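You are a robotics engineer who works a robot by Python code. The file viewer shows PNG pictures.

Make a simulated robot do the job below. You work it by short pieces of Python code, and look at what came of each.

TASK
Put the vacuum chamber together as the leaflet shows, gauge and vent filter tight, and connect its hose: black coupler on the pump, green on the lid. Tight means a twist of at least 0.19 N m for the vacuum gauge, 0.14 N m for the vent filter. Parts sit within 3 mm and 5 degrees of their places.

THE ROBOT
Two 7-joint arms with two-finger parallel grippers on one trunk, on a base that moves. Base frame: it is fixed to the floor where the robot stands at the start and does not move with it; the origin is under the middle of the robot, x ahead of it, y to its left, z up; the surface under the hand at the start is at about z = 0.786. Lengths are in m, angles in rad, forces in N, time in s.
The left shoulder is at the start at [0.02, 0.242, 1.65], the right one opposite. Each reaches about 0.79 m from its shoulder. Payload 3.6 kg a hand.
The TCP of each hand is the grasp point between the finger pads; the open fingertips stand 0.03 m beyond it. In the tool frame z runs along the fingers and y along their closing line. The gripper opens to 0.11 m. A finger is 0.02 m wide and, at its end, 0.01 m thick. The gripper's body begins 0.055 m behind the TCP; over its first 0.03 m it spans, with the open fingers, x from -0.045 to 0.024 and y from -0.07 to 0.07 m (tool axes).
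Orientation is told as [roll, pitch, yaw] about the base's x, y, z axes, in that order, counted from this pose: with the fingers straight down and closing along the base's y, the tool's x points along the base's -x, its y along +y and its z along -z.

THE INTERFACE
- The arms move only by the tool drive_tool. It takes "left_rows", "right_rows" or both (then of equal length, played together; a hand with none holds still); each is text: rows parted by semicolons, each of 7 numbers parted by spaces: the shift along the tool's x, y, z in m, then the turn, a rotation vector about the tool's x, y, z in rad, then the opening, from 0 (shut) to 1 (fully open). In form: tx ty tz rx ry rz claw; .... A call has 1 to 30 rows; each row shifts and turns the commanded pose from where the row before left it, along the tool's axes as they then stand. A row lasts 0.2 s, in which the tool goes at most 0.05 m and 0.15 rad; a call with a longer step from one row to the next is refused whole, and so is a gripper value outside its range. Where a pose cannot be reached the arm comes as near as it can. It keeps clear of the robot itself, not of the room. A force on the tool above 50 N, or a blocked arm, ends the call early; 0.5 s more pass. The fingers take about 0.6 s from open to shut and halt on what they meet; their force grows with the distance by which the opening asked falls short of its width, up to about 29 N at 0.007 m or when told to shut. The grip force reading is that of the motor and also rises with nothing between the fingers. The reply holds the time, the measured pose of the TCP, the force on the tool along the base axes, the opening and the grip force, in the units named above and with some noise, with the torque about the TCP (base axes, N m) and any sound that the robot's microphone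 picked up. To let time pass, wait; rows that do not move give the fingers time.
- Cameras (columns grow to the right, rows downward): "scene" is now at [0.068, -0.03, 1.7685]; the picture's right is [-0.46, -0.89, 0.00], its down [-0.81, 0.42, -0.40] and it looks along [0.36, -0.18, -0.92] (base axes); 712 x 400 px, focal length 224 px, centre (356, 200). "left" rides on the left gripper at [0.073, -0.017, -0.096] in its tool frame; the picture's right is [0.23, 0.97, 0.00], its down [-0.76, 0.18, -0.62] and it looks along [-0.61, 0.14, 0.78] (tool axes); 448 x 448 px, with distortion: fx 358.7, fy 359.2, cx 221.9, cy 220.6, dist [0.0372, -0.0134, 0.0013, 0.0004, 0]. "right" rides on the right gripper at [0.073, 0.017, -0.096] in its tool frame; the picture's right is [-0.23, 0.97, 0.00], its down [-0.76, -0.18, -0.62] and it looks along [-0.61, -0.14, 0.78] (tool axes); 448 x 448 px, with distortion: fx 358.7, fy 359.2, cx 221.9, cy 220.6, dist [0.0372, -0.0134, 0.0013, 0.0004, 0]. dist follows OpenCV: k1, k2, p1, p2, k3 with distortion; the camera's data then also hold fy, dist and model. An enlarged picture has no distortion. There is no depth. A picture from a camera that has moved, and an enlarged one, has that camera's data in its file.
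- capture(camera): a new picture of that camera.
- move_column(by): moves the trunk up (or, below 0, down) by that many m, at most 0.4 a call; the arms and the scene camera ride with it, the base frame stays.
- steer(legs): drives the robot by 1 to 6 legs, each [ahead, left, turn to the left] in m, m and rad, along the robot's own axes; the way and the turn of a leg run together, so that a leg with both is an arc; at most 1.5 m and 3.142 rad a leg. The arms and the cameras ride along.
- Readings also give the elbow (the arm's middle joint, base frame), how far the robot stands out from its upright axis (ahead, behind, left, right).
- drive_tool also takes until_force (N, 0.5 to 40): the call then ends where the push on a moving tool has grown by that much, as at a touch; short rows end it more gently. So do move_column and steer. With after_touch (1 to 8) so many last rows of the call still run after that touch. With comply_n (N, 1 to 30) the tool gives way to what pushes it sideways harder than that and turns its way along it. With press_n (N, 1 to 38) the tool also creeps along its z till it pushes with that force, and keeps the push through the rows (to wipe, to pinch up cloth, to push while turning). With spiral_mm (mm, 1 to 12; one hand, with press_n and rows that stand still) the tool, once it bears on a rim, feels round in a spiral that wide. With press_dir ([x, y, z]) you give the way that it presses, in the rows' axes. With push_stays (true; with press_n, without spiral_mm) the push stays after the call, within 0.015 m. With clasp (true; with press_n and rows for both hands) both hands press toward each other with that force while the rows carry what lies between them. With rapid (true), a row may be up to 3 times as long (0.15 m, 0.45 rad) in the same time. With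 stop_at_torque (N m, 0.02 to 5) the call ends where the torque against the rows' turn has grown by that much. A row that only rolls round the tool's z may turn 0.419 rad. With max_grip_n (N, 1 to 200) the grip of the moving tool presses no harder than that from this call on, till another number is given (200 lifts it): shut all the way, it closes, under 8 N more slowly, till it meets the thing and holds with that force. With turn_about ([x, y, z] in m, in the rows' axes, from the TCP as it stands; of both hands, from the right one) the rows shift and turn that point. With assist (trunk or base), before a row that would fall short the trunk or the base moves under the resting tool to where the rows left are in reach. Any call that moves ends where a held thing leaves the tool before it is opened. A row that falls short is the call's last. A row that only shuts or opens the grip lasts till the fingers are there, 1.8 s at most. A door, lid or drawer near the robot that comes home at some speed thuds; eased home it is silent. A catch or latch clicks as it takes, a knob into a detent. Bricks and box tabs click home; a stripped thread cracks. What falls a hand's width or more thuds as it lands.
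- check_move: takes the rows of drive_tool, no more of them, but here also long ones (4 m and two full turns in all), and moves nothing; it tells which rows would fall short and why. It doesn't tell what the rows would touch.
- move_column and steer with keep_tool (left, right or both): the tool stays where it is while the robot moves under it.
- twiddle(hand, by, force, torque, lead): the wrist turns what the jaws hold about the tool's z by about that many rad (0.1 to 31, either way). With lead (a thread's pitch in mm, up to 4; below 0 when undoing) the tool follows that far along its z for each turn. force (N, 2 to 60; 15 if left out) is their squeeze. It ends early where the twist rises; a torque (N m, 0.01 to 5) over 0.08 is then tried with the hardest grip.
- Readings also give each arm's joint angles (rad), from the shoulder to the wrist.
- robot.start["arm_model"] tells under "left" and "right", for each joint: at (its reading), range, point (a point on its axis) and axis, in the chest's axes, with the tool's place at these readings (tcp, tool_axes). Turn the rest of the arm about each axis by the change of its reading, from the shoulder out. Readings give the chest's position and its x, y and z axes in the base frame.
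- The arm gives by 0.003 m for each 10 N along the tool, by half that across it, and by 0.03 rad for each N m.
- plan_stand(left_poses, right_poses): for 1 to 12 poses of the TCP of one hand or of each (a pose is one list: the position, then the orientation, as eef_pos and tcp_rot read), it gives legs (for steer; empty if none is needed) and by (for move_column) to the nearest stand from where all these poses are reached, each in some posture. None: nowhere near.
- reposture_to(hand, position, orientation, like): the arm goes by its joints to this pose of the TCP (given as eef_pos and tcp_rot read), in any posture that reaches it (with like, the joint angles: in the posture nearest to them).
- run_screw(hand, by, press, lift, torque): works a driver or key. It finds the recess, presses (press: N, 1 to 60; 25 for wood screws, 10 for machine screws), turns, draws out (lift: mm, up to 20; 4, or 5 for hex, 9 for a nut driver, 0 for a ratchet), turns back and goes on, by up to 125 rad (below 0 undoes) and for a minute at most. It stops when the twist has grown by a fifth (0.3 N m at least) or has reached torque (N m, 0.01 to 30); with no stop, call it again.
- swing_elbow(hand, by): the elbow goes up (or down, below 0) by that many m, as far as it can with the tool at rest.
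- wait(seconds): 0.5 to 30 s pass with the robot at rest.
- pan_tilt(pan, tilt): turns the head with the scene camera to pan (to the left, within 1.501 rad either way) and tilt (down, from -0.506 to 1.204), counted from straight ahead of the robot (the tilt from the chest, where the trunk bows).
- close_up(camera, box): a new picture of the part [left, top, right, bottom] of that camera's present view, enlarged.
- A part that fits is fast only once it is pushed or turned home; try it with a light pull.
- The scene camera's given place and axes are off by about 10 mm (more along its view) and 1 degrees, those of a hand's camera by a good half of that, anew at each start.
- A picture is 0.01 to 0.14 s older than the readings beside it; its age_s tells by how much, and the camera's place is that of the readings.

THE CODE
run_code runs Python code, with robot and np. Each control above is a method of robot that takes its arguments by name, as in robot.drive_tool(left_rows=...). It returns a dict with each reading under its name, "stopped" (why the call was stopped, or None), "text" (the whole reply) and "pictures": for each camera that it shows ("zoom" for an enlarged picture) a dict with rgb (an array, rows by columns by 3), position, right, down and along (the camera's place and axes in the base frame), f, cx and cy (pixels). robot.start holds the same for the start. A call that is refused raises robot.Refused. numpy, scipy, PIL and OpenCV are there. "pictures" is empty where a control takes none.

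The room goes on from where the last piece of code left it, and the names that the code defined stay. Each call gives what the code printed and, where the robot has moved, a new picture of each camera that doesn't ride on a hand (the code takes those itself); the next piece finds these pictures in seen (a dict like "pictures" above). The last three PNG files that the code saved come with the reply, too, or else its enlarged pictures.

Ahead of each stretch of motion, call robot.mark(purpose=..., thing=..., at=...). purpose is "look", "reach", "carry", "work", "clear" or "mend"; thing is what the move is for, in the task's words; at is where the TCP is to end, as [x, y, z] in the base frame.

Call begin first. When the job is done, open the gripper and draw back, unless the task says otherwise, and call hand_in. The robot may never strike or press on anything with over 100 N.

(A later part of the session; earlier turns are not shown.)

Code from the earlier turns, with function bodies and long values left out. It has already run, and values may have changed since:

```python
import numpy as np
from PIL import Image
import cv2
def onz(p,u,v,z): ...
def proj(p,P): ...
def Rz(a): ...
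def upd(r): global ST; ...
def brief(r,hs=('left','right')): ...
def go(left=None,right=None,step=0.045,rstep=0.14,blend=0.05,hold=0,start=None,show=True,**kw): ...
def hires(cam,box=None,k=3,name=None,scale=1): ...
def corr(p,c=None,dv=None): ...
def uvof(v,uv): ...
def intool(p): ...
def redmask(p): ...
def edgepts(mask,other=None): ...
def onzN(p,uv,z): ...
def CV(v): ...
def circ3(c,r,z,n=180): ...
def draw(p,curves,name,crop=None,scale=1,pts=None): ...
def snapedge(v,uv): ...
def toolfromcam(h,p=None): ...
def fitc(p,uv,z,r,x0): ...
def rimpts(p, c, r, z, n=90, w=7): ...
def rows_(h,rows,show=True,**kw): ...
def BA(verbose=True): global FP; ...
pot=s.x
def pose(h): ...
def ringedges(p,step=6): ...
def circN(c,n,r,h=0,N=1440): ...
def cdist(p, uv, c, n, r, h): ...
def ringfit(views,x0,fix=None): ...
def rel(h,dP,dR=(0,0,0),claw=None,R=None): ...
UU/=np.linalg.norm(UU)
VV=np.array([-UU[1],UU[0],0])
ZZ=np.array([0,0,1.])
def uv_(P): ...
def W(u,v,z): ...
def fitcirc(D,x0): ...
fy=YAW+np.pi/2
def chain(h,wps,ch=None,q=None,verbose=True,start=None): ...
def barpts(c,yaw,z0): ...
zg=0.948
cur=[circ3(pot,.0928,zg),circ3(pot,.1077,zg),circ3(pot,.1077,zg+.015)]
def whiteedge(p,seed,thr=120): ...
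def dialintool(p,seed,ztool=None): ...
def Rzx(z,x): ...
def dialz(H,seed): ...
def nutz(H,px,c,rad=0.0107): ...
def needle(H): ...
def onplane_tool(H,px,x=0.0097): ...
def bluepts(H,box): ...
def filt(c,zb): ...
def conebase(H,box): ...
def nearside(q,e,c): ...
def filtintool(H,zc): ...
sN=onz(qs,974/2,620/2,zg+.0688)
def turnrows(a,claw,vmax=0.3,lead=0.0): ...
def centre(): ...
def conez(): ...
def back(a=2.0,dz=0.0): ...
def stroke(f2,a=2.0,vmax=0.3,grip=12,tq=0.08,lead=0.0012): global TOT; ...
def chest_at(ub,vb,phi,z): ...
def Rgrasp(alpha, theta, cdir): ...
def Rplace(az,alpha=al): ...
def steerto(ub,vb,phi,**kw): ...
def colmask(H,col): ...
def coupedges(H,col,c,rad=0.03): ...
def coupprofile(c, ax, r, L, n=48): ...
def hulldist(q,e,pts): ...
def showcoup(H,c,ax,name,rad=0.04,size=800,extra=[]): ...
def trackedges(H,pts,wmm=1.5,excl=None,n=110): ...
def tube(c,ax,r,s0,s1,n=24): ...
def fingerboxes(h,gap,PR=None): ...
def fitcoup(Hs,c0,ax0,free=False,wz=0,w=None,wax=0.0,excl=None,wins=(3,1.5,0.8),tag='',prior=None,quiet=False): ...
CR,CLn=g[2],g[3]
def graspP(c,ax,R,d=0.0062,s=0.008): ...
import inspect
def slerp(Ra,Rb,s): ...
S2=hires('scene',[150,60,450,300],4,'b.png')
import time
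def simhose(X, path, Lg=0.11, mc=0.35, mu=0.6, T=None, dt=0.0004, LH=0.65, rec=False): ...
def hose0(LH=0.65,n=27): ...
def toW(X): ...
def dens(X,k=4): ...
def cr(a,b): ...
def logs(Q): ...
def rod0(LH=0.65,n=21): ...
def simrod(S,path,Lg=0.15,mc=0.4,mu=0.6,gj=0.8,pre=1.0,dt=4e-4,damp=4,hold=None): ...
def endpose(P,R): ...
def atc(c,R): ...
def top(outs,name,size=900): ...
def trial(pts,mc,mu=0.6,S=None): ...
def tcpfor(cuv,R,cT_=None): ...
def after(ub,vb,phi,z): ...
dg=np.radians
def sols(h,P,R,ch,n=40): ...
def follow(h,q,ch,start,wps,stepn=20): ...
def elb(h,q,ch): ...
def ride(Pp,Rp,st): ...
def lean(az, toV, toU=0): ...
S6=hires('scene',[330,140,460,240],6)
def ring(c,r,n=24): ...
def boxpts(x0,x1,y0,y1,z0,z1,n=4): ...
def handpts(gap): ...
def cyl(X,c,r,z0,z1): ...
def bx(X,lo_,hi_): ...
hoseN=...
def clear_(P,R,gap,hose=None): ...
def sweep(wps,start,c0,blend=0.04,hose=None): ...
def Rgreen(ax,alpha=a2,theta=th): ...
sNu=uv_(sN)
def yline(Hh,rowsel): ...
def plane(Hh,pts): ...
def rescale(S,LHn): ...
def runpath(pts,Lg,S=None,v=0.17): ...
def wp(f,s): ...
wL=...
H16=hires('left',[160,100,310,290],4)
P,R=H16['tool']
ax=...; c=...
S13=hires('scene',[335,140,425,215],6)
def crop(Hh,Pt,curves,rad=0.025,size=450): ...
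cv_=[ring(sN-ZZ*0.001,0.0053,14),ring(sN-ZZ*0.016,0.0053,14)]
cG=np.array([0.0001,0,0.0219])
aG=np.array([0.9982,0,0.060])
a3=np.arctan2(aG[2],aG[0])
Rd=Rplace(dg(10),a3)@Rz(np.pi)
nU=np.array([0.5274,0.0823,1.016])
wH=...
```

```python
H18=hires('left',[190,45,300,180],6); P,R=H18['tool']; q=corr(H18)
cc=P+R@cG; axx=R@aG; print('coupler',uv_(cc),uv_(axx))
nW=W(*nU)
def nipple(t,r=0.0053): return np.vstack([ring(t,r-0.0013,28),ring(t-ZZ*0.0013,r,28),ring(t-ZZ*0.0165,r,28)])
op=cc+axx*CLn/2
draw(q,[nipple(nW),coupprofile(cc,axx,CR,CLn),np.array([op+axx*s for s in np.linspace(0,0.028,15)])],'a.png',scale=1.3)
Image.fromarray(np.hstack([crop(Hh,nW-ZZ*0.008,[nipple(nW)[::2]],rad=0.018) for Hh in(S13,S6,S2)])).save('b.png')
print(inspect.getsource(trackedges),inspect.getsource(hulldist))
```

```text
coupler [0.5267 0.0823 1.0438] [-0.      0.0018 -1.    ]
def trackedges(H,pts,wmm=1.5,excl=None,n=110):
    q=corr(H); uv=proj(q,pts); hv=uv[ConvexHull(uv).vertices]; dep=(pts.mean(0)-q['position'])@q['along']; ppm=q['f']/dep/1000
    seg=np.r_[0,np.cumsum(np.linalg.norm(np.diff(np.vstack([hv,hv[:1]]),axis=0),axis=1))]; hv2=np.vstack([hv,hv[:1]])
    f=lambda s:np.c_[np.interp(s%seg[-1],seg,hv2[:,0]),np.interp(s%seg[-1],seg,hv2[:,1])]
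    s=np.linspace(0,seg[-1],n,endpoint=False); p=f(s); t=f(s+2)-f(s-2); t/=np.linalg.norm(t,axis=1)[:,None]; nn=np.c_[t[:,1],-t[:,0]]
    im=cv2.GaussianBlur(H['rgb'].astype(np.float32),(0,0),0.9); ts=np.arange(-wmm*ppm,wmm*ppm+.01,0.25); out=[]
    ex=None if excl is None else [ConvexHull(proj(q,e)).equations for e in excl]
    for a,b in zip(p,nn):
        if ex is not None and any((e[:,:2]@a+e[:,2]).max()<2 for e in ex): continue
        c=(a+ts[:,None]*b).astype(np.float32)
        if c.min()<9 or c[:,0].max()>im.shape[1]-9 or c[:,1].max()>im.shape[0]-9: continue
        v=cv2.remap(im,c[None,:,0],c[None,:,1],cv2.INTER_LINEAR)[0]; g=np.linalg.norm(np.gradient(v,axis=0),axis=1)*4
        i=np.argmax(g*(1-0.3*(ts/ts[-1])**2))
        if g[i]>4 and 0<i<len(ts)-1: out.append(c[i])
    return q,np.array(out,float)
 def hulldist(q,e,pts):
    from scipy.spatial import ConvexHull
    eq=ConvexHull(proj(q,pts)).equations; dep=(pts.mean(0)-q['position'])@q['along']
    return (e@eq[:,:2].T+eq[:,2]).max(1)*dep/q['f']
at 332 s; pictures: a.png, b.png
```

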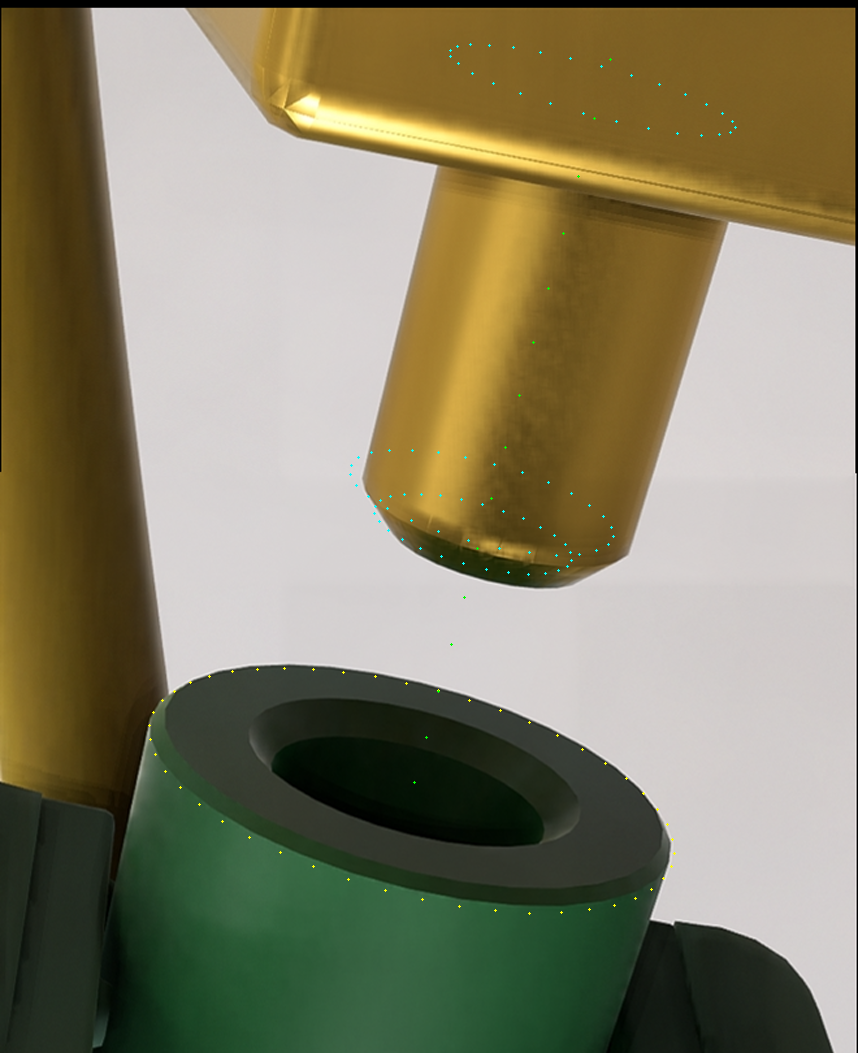

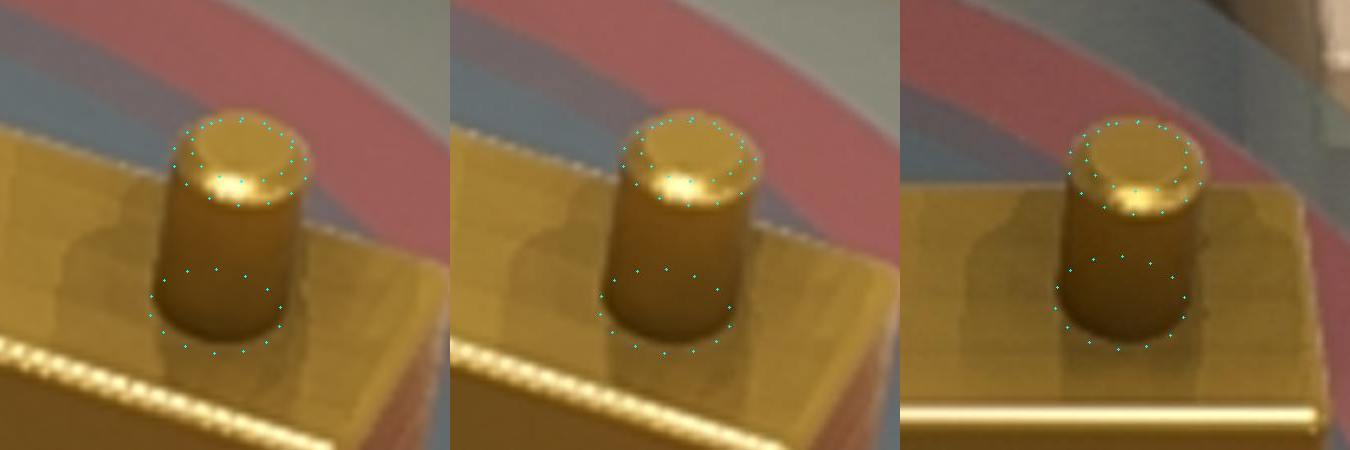

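```python
robot.mark(purpose='work',thing='green coupler',at=list(map(float,tcpfor([0.5273,0.0828,1.018],Rd,cG))))
R=pose('left')[1]
rows=[rel('left',-ZZ*0.004+UU*0.0006+VV*0.0005,R=R),rel('left',-ZZ*0.004,R=R)]+[rel('left',-ZZ*0.002,R=R)]*10
r=rows_('left',rows,until_force=10)
P,R=pose('left'); print('coupler centre',uv_(P+R@cG),'opening z',(P+R@cG)[2]-CLn/2,uv_(R@aG))
H19=hires('left',[160,60,340,280],4,'a.png')
```

```text
t 335.2 stopped: stopped in row 12 (left hand): the force on the tool changed by as much as was asked; the commanded pose now lies on the row's line, as far along as the tool got
  left p [0.5027, -0.0996, 1.0245] rot [-0.041, -1.523, -0.13] F [1.3, -1.7, 0.3] M [-0.03, -0.04, -0.04] gap 0.0209 gf 29.2 q [0.789, 0.801, -1.312, 1.639, -0.197, -1.538, 2.34]
  >> left joints allow a turn about the tool's z of: [6.109, -2.094]
  >> stopped in row 12 (left hand): the force on the tool changed by as much as was asked; the commanded pose now lies on the row's line, as far along as the tool got
coupler centre [0.5289 0.083  1.0232] opening z 1.0057713370071257 [ 0.0112  0.0001 -0.9999]
at 335 s; pictures: scene, a.png
```

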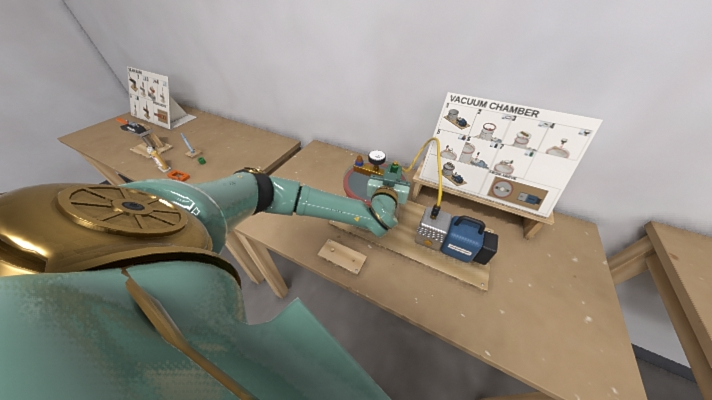

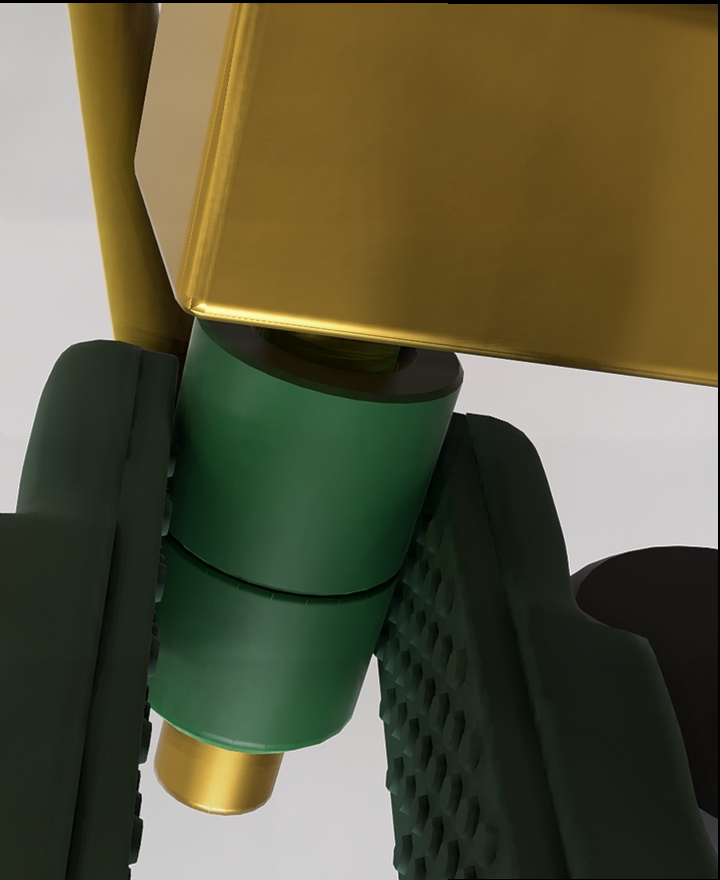

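```python
R=pose('left')[1]
r=rows_('left',[rel('left',-ZZ*0.0015,R=R)]*8,until_force=24)
P,R=pose('left'); print('coupler centre',uv_(P+R@cG),'opening z',(P+R@cG)[2]-CLn/2,uv_(R@aG))
H20=hires('left',[160,60,340,280],4,'a.png')
```

```text
t 337.0 stopped: None
  left p [0.5025, -0.0996, 1.0224] rot [-0.149, -1.542, -0.018] F [1.4, 1.1, 19.5] M [-0.05, -0.35, 0.03] gap 0.0209 gf 28.1 q [0.778, 0.789, -1.309, 1.613, -0.225, -1.536, 2.358]
  >> left joints allow a turn about the tool's z of: [6.109, -1.92]
coupler centre [0.5285 0.0826 1.0213] opening z 1.0038197439087166 [ 0.0303  0.0013 -0.9995]
at 337 s; pictures: scene, a.png
```

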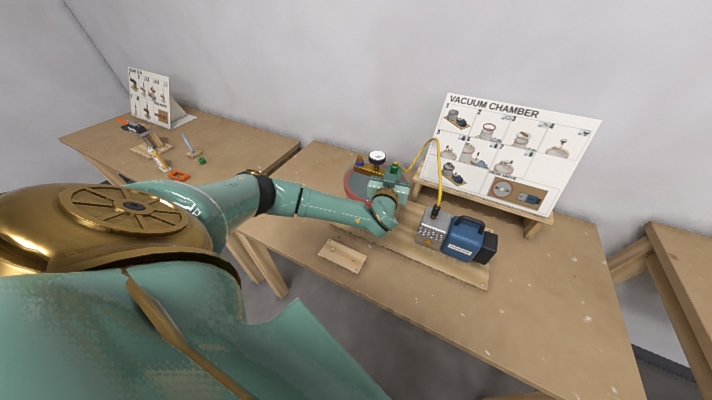

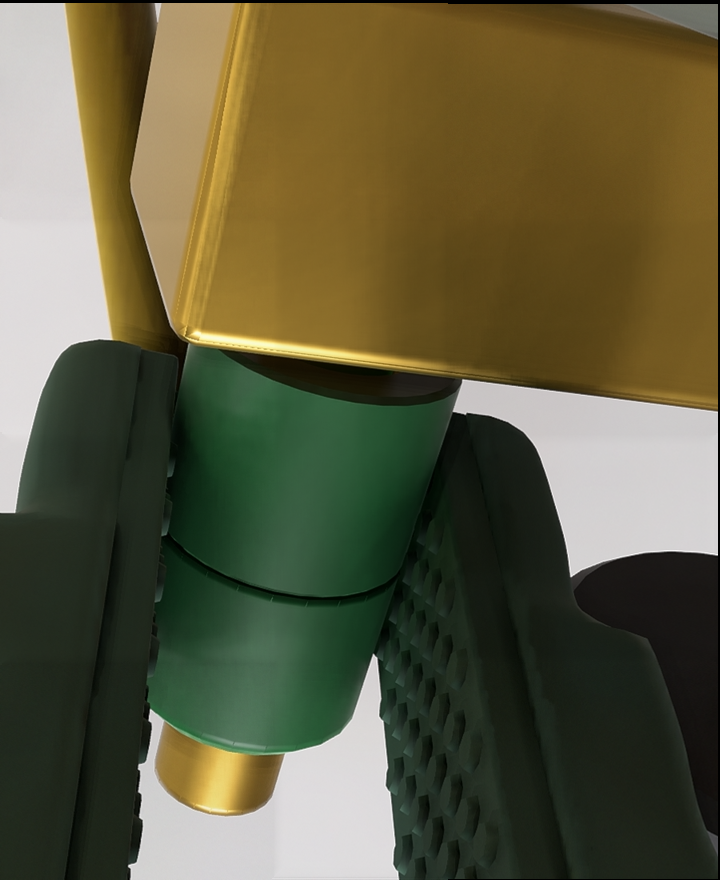

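```python
R=pose('left')[1]
r=rows_('left',[rel('left',-ZZ*0.0012,VV*0.007,R=R)]*4,until_force=11,turn_about=[float(x) for x in cG])
P,R=pose('left'); print('coupler centre',uv_(P+R@cG),'opening z',(P+R@cG)[2]-CLn/2,uv_(R@aG))
H21=hires('left',[160,60,340,280],4,'a.png')
```

```text
t 338.1 stopped: None
  left p [0.503, -0.0994, 1.0183] rot [-0.031, -1.514, -0.134] F [4.4, 0.9, 20.2] M [0.0, -0.37, 0.06] gap 0.0214 gf 29.0 q [0.778, 0.789, -1.306, 1.613, -0.202, -1.522, 2.339]
  >> left joints allow a turn about the tool's z of: [6.109, -2.094]
  >> heard: snap
coupler centre [0.5274 0.0832 1.0174] opening z 0.9999847484285923 [ 0.0032 -0.0037 -1.    ]
at 338 s; pictures: scene, a.png
```

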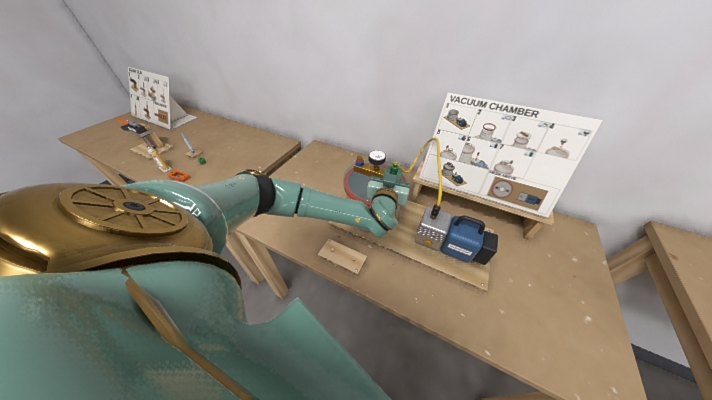

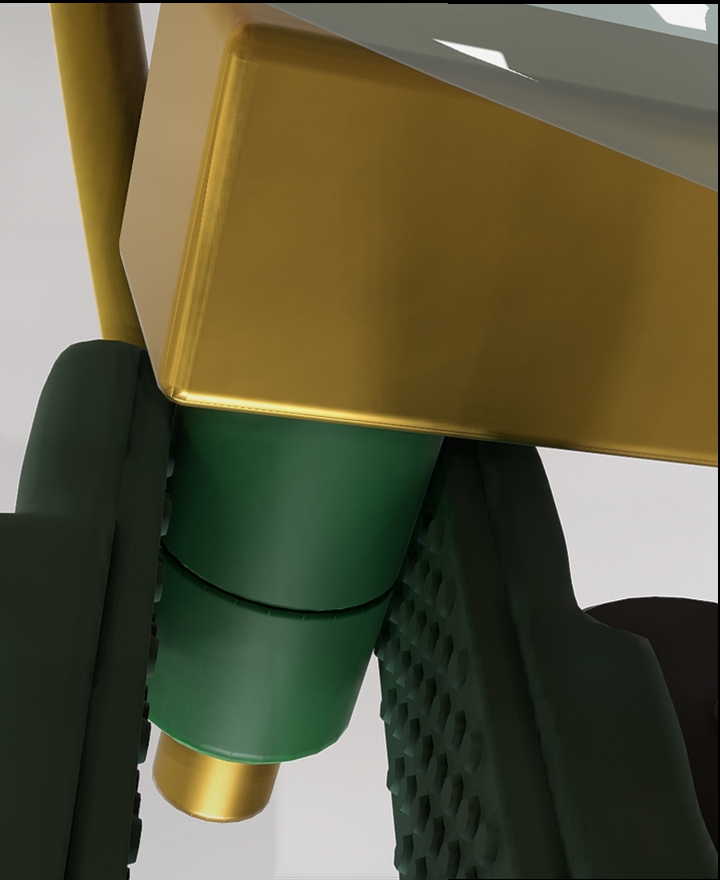

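```python
R=pose('left')[1]
r=rows_('left',[rel('left',ZZ*0.002+np.array([0.0002,0,0]),-VV*0.004,R=R)]*4+[rel('left',[0,0,0],R=R)]*2,turn_about=[float(x) for x in cG])
P,R=pose('left'); print('coupler centre',uv_(P+R@cG),uv_(R@aG),r.get('left_mean force'))
```

```text
t 339.4 stopped: None
  left p [0.5031, -0.0994, 1.0183] rot [-0.015, -1.507, -0.15] F [2.3, -0.4, 4.8] M [0.0, -0.2, -0.01] gap 0.0208 gf 28.8 q [0.777, 0.792, -1.302, 1.623, -0.197, -1.522, 2.33]
  >> left joints allow a turn about the tool's z of: [6.109, -2.094]
coupler centre [0.5285 0.0832 1.0161] [-0.0059 -0.0007 -1.    ] [2.12, 0.85, 5.11]
at 339 s; pictures: scene
```

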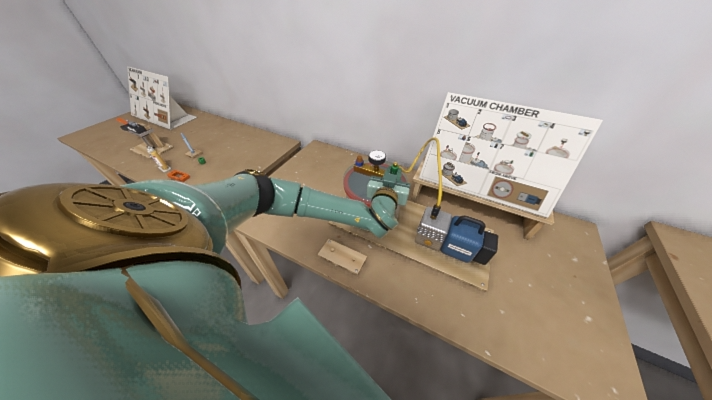

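```python
R=pose('left')[1]
r=rows_('left',[rel('left',ZZ*0.0023+np.array([0.0002,0,0]),-VV*0.005,R=R)]*2+[rel('left',[0,0,0],R=R)]*2,turn_about=[float(x) for x in cG])
P,R=pose('left'); print('coupler centre',uv_(P+R@cG),uv_(R@aG),r.get('left_mean force'))
H22=hires('left',[160,60,340,280],4,'a.png')
```

```text
t 340.3 stopped: None
  left p [0.5032, -0.0994, 1.0185] rot [-0.004, -1.502, -0.166] F [-0.5, 0.8, -6.8] M [0.04, 0.09, 0.02] gap 0.0208 gf 28.8 q [0.777, 0.796, -1.299, 1.632, -0.19, -1.522, 2.323]
  >> left joints allow a turn about the tool's z of: [6.109, -2.094]
coupler centre [0.5292 0.0831 1.017 ] [-0.0107 -0.0018 -0.9999] [-0.6, 0.81, -6.19]
at 340 s; pictures: scene, a.png
```

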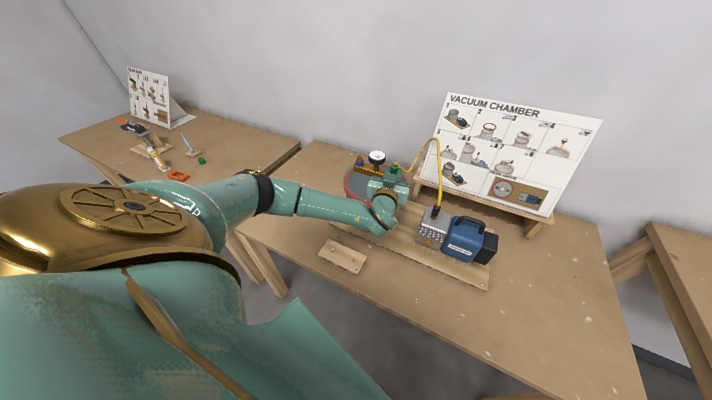

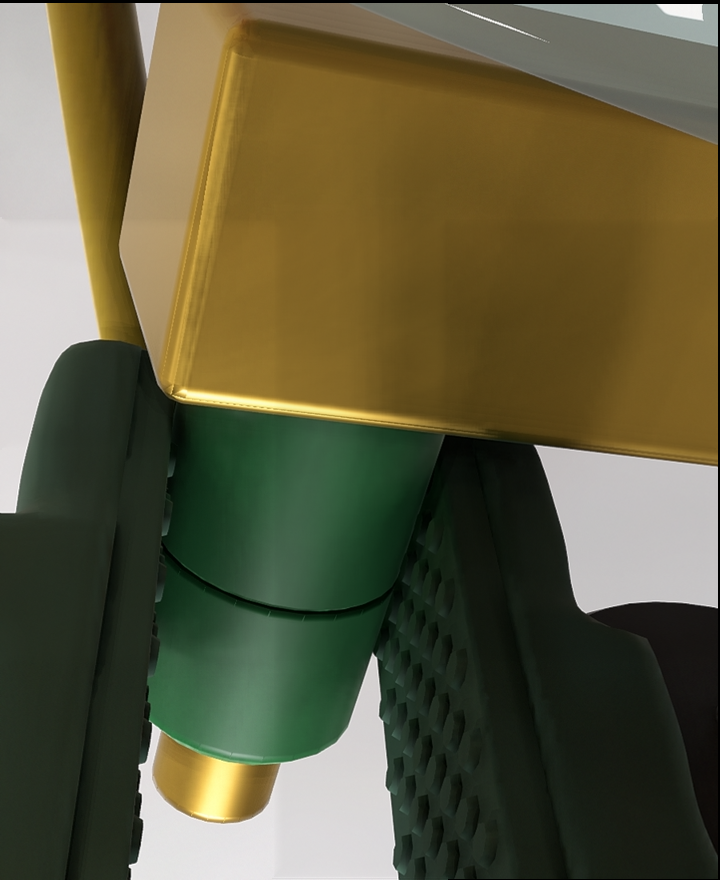

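```python
S15=hires('scene',[335,140,425,215],6)
draw(corr(S15),cur+barpts(pot,fy,zg)[:1],'a.png',scale=2)
def patchshift(Ha,Hb,Pt,rad=0.02):
    qa,qb=corr(Ha),corr(Hb); ua,ub=proj(qa,Pt)[0],proj(qb,Pt)[0]; ppm=qa['f']/((Pt-qa['position'])@qa['along']); s=int(rad*ppm)
    A=cv2.getRectSubPix(Ha['rgb'],(2*s,2*s),tuple(map(float,ua))).astype(np.float32); B=cv2.getRectSubPix(Hb['rgb'],(2*s+16,2*s+16),tuple(map(float,ub))).astype(np.float32)
    A=cv2.resize(A,None,fx=4,fy=4,interpolation=cv2.INTER_CUBIC); B=cv2.resize(B,None,fx=4,fy=4,interpolation=cv2.INTER_CUBIC)
    M=cv2.matchTemplate(B,A,cv2.TM_CCOEFF_NORMED); _,mx,_,loc=cv2.minMaxLoc(M); return ((np.array(loc)-32)/4/ppm*1000).round(2),round(mx,3)
for nm,pt,rad in(('gauge',W(0.529,0.142,1.056),0.02),('filter',W(0.529,0.202,1.015),0.014),('gasket left',W(0.50,0.24,0.935),0.012)): print(nm,patchshift(S13,S15,pt,rad))
```

```text
gauge (array([-0.13,  0.13]), 0.994)
filter (array([ 0.  , -0.14]), 0.957)
gasket left (array([ 0.  , -0.44]), 0.975)
at 340 s; pictures: a.png
```

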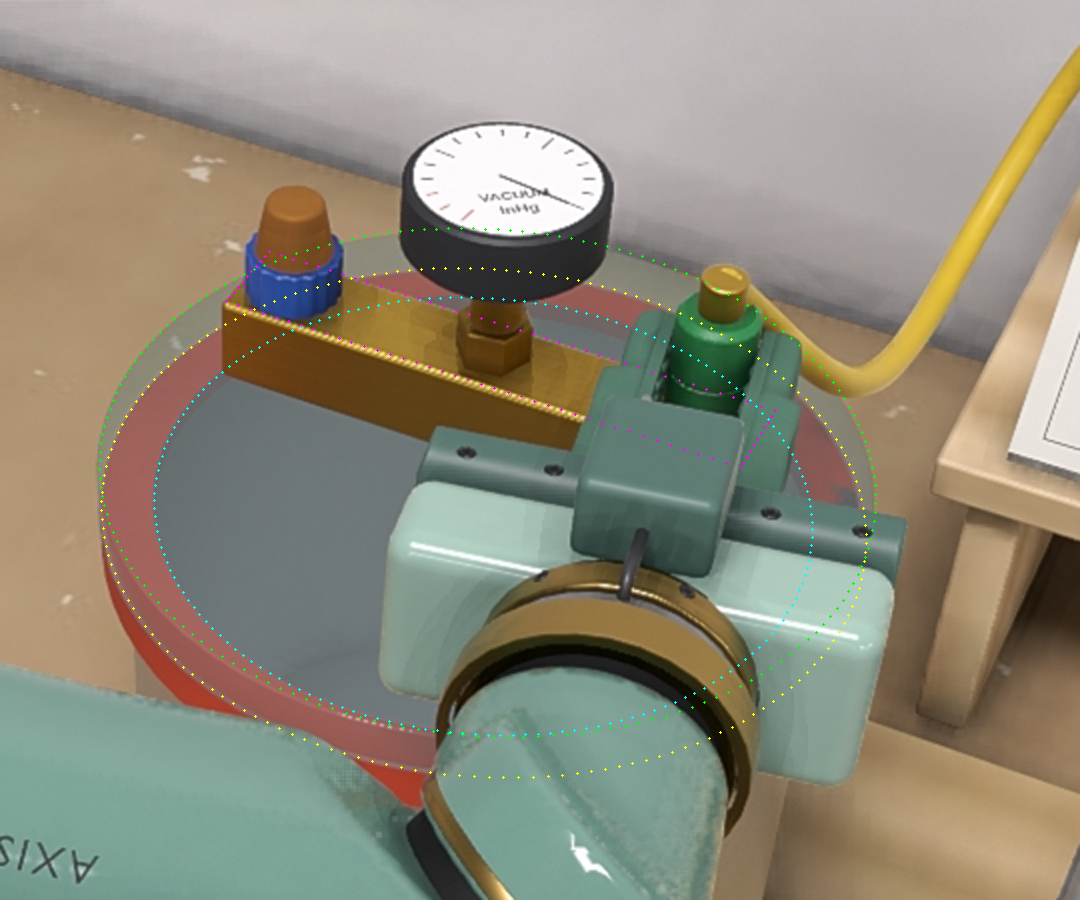

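```python
P,R=pose('left')
Re=Rplace(dg(5),dg(15))@Rz(np.pi)
wE=[(P-R[:,2]*0.06+ZZ*0.004,R,0.32),(tcpfor([0.40,0.14,1.05],Re,cG),Re,0.5),(tcpfor([0.36,0.27,1.05],Re,cG),Re,0.6)]
chain('left',wE); sweep(wE,(P,R),0.3,blend=0.03,hose=hoseN[-15:])
robot.mark(purpose='clear',thing='green coupler',at=list(map(float,wE[-1][0])))
r=rows_('left',[rel('left',-ZZ*0.002,R=R),rel('left',[0,0,0],claw=0.30,R=R)])
r=go(left=wE,step=0.04,blend=0.03)
time.sleep(1)
S16=hires('scene',[310,80,610,320],4,'a.png')
S17=hires('scene',[335,130,455,240],6)
draw(corr(S17),cur+barpts(pot,fy,zg)[:1],'b.png',scale=1.7)
```

```text
[ 0.67  0.84 -1.26  1.85 -0.16 -1.72  2.33] err 0.0000 elbow uvz [0.158 0.29  1.127] wrist [0.262 0.034 1.04 ]
[ 0.59  1.25 -1.25  2.28  0.01 -1.62  2.31] err 0.0001 elbow uvz [0.111 0.379 1.207] wrist [0.196 0.122 1.105]
[ 0.45  1.67 -1.36  2.27 -0.33 -1.35  2.67] err 0.0001 elbow uvz [0.053 0.421 1.316] wrist [0.156 0.252 1.105]
{'pot': (np.float64(0.026), 0), 'gauge': (np.float64(0.006), 0), 'bar': (np.float64(0.007), 0), 'filt': (np.float64(0.079), 0), 'pump': (np.float64(0.067), 0), 'hose': (np.float64(0.069), 0), 'bench': (np.float64(0.145), 0)} 39
t 341.1 stopped: None
  left p [0.5025, -0.1006, 1.0187] rot [0.032, -1.51, -0.201] F [-0.2, -0.2, 0.0] M [-0.01, -0.03, 0.02] gap 0.0328 gf 0.1 q [0.775, 0.792, -1.299, 1.627, -0.197, -1.525, 2.325]
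  >> left joints allow a turn about the tool's z of: [6.109, -2.094]
10 rows
t 343.8 stopped: None
  left p [0.4088, 0.1375, 1.0542] rot [-0.022, -1.314, -0.244] F [0.6, 0.0, -0.2] M [0.05, -0.01, -0.02] gap 0.0655 gf 0.1 q [0.408, 1.669, -1.332, 2.257, -0.354, -1.354, 2.698]
  >> left joints allow a turn about the tool's z of: [5.76, -0.349]
  err left [-0.0014  0.0019 -0.0021] [-0.0057 -0.0001 -0.0039]
at 344 s; pictures: scene, a.png, b.png
```

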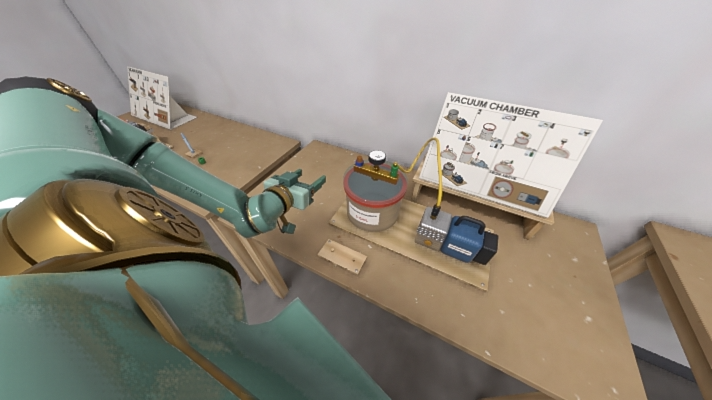

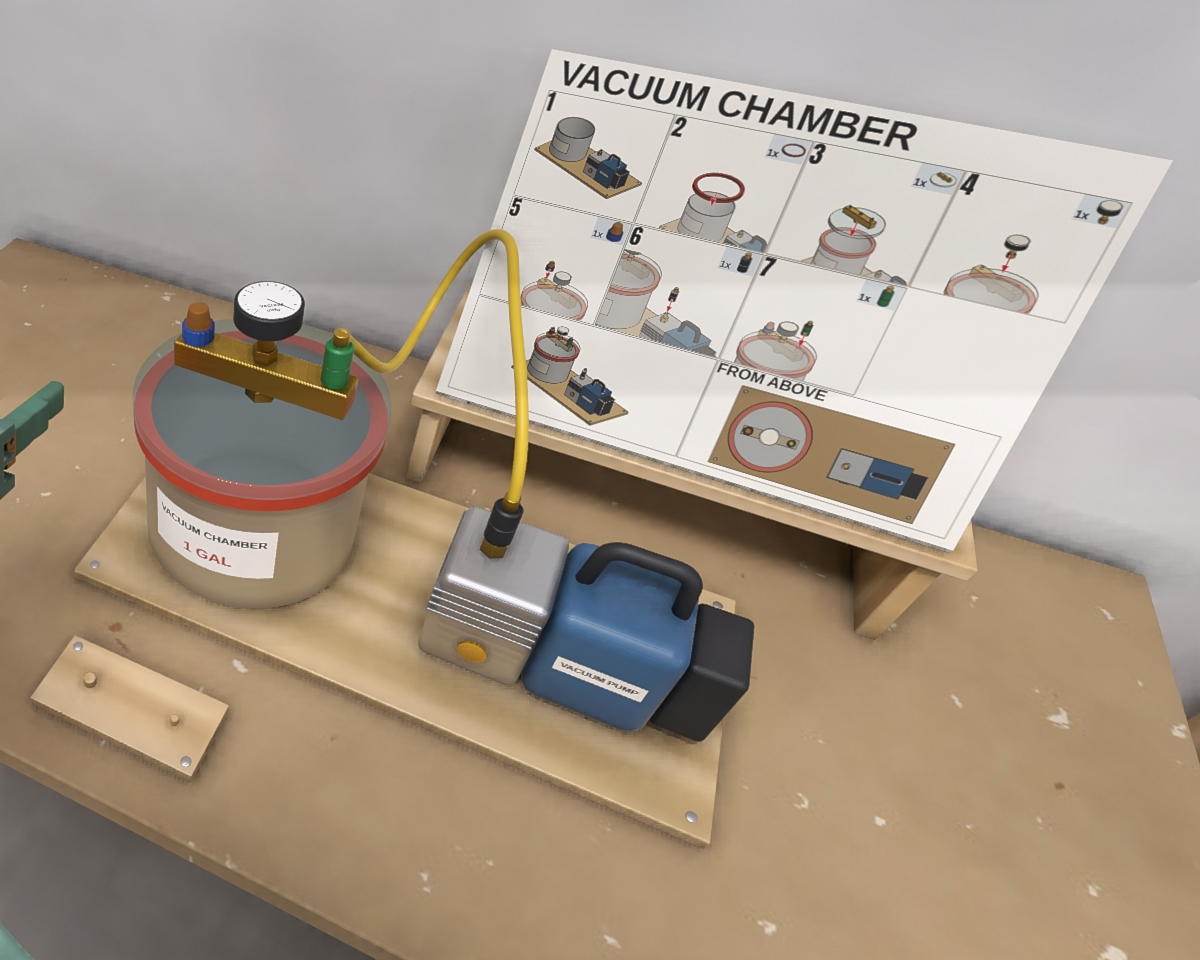

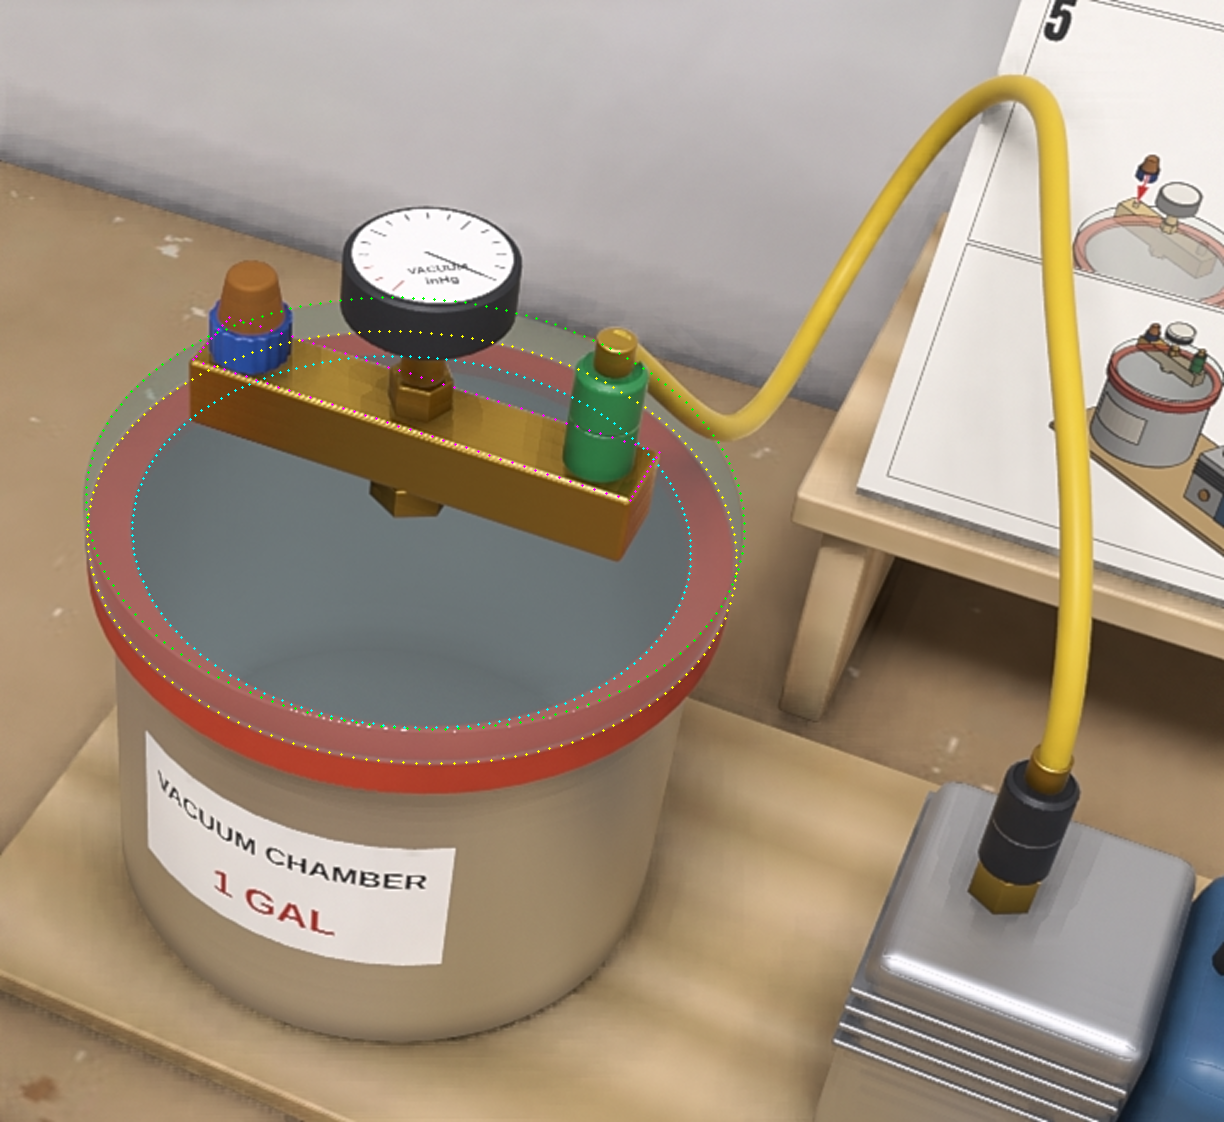

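```python
r=upd(robot.wait(seconds=5)); brief(r)
S18=hires('scene',[335,130,455,240],6)
for nm,pt,rad in(('gauge',W(0.529,0.142,1.056),0.02),('filter',W(0.529,0.202,1.015),0.014),('green',W(0.528,0.083,1.017),0.014),('black',W(0.508,-0.073,0.932),0.014),('label',W(0.435,0.142,0.87),0.02)): print(nm,'5 s:',patchshift(S17,S18,pt,rad),' since before green:',patchshift(S6,S18,pt,rad) if nm in('gauge','filter','label') else '')
print('leaflet corner',patchshift(S6,S18,W(0.69,0.02,0.90),0.02))
def fitring(Hh,r0,z0,sel):
    q=corr(Hh); pts=ring(np.r_[pot[:2],z0],r0,200); q,e=trackedges(Hh,pts,2.0,None,200); d=hulldist(q,e,pts); X=np.array([uv_(onz(q,a,b,z0)) for a,b in e]); ang=np.degrees(np.arctan2(X[:,1]-0.142,X[:,0]-0.529))
    return [(a,round(1000*float(np.median(d[np.abs(ang-a)<12])),2)) for a in sel if (np.abs(ang-a)<12).sum()>2]
print('lid edge against its nominal circle, mm',fitring(S18,0.108,0.963,range(-90,120,30)))
Image.fromarray(np.hstack([crop(S18,p_,[np.array([p_+ZZ])],rad=0.035,size=420) for p_ in(W(0.529,0.202,1.01),W(0.529,0.142,1.03),W(0.528,0.083,1.017),W(0.508,-0.073,0.93))])).save('a.png')
```

```text
t 348.8 stopped: None
  left p [0.4088, 0.1373, 1.0542] rot [-0.022, -1.314, -0.244] F [0.6, 0.1, 0.2] M [-0.01, 0.0, -0.01] gap 0.0655 gf 0.0 q [0.408, 1.669, -1.332, 2.257, -0.353, -1.354, 2.698]
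  right p [-0.0703, -0.5281, 1.08] rot [-0.004, 1.182, -2.167] F [0.9, -0.1, 0.6] M [-0.01, 0.02, -0.02] gap 0.0461 gf 0.1 q [-0.056, 1.152, -0.002, 1.707, 2.859, -1.73, 2.093]
gauge 5 s: (array([0., 0.]), 1.0)  since before green: (array([ 0.  , -0.13]), 0.998)
filter 5 s: (array([0., 0.]), 0.999)  since before green: (array([ 0.  , -0.14]), 0.996)
green 5 s: (array([0., 0.]), 0.999)  since before green: 
black 5 s: (array([0., 0.]), 0.999)  since before green: 
label 5 s: (array([0., 0.]), 0.998)  since before green: (array([ 0.  , -0.14]), 0.994)
leaflet corner (array([ 0.  , -0.16]), 0.994)
lid edge against its nominal circle, mm [(-90, -0.32), (-60, -0.74), (-30, -0.6), (0, -0.74), (30, -0.46), (60, -0.6), (90, -0.04)]
at 349 s; pictures: scene, a.png
```

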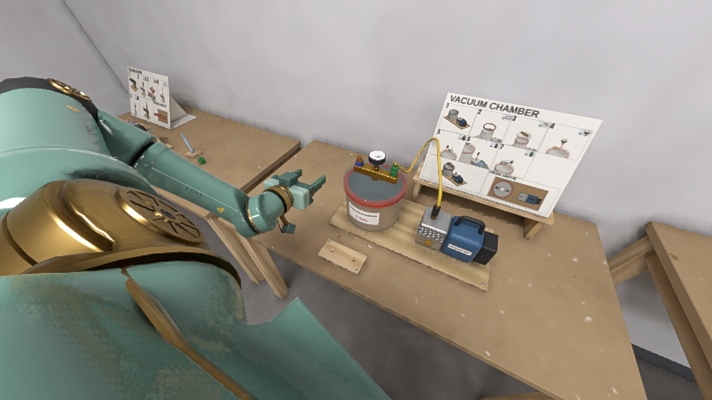

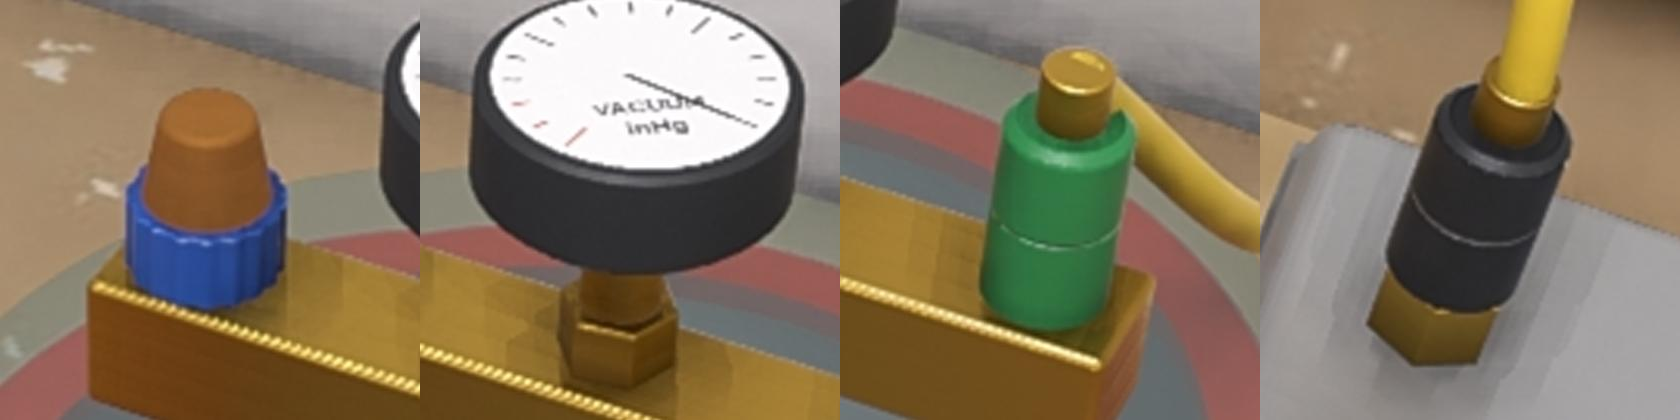

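Request:
hand_in()

```text
Handed in.
```

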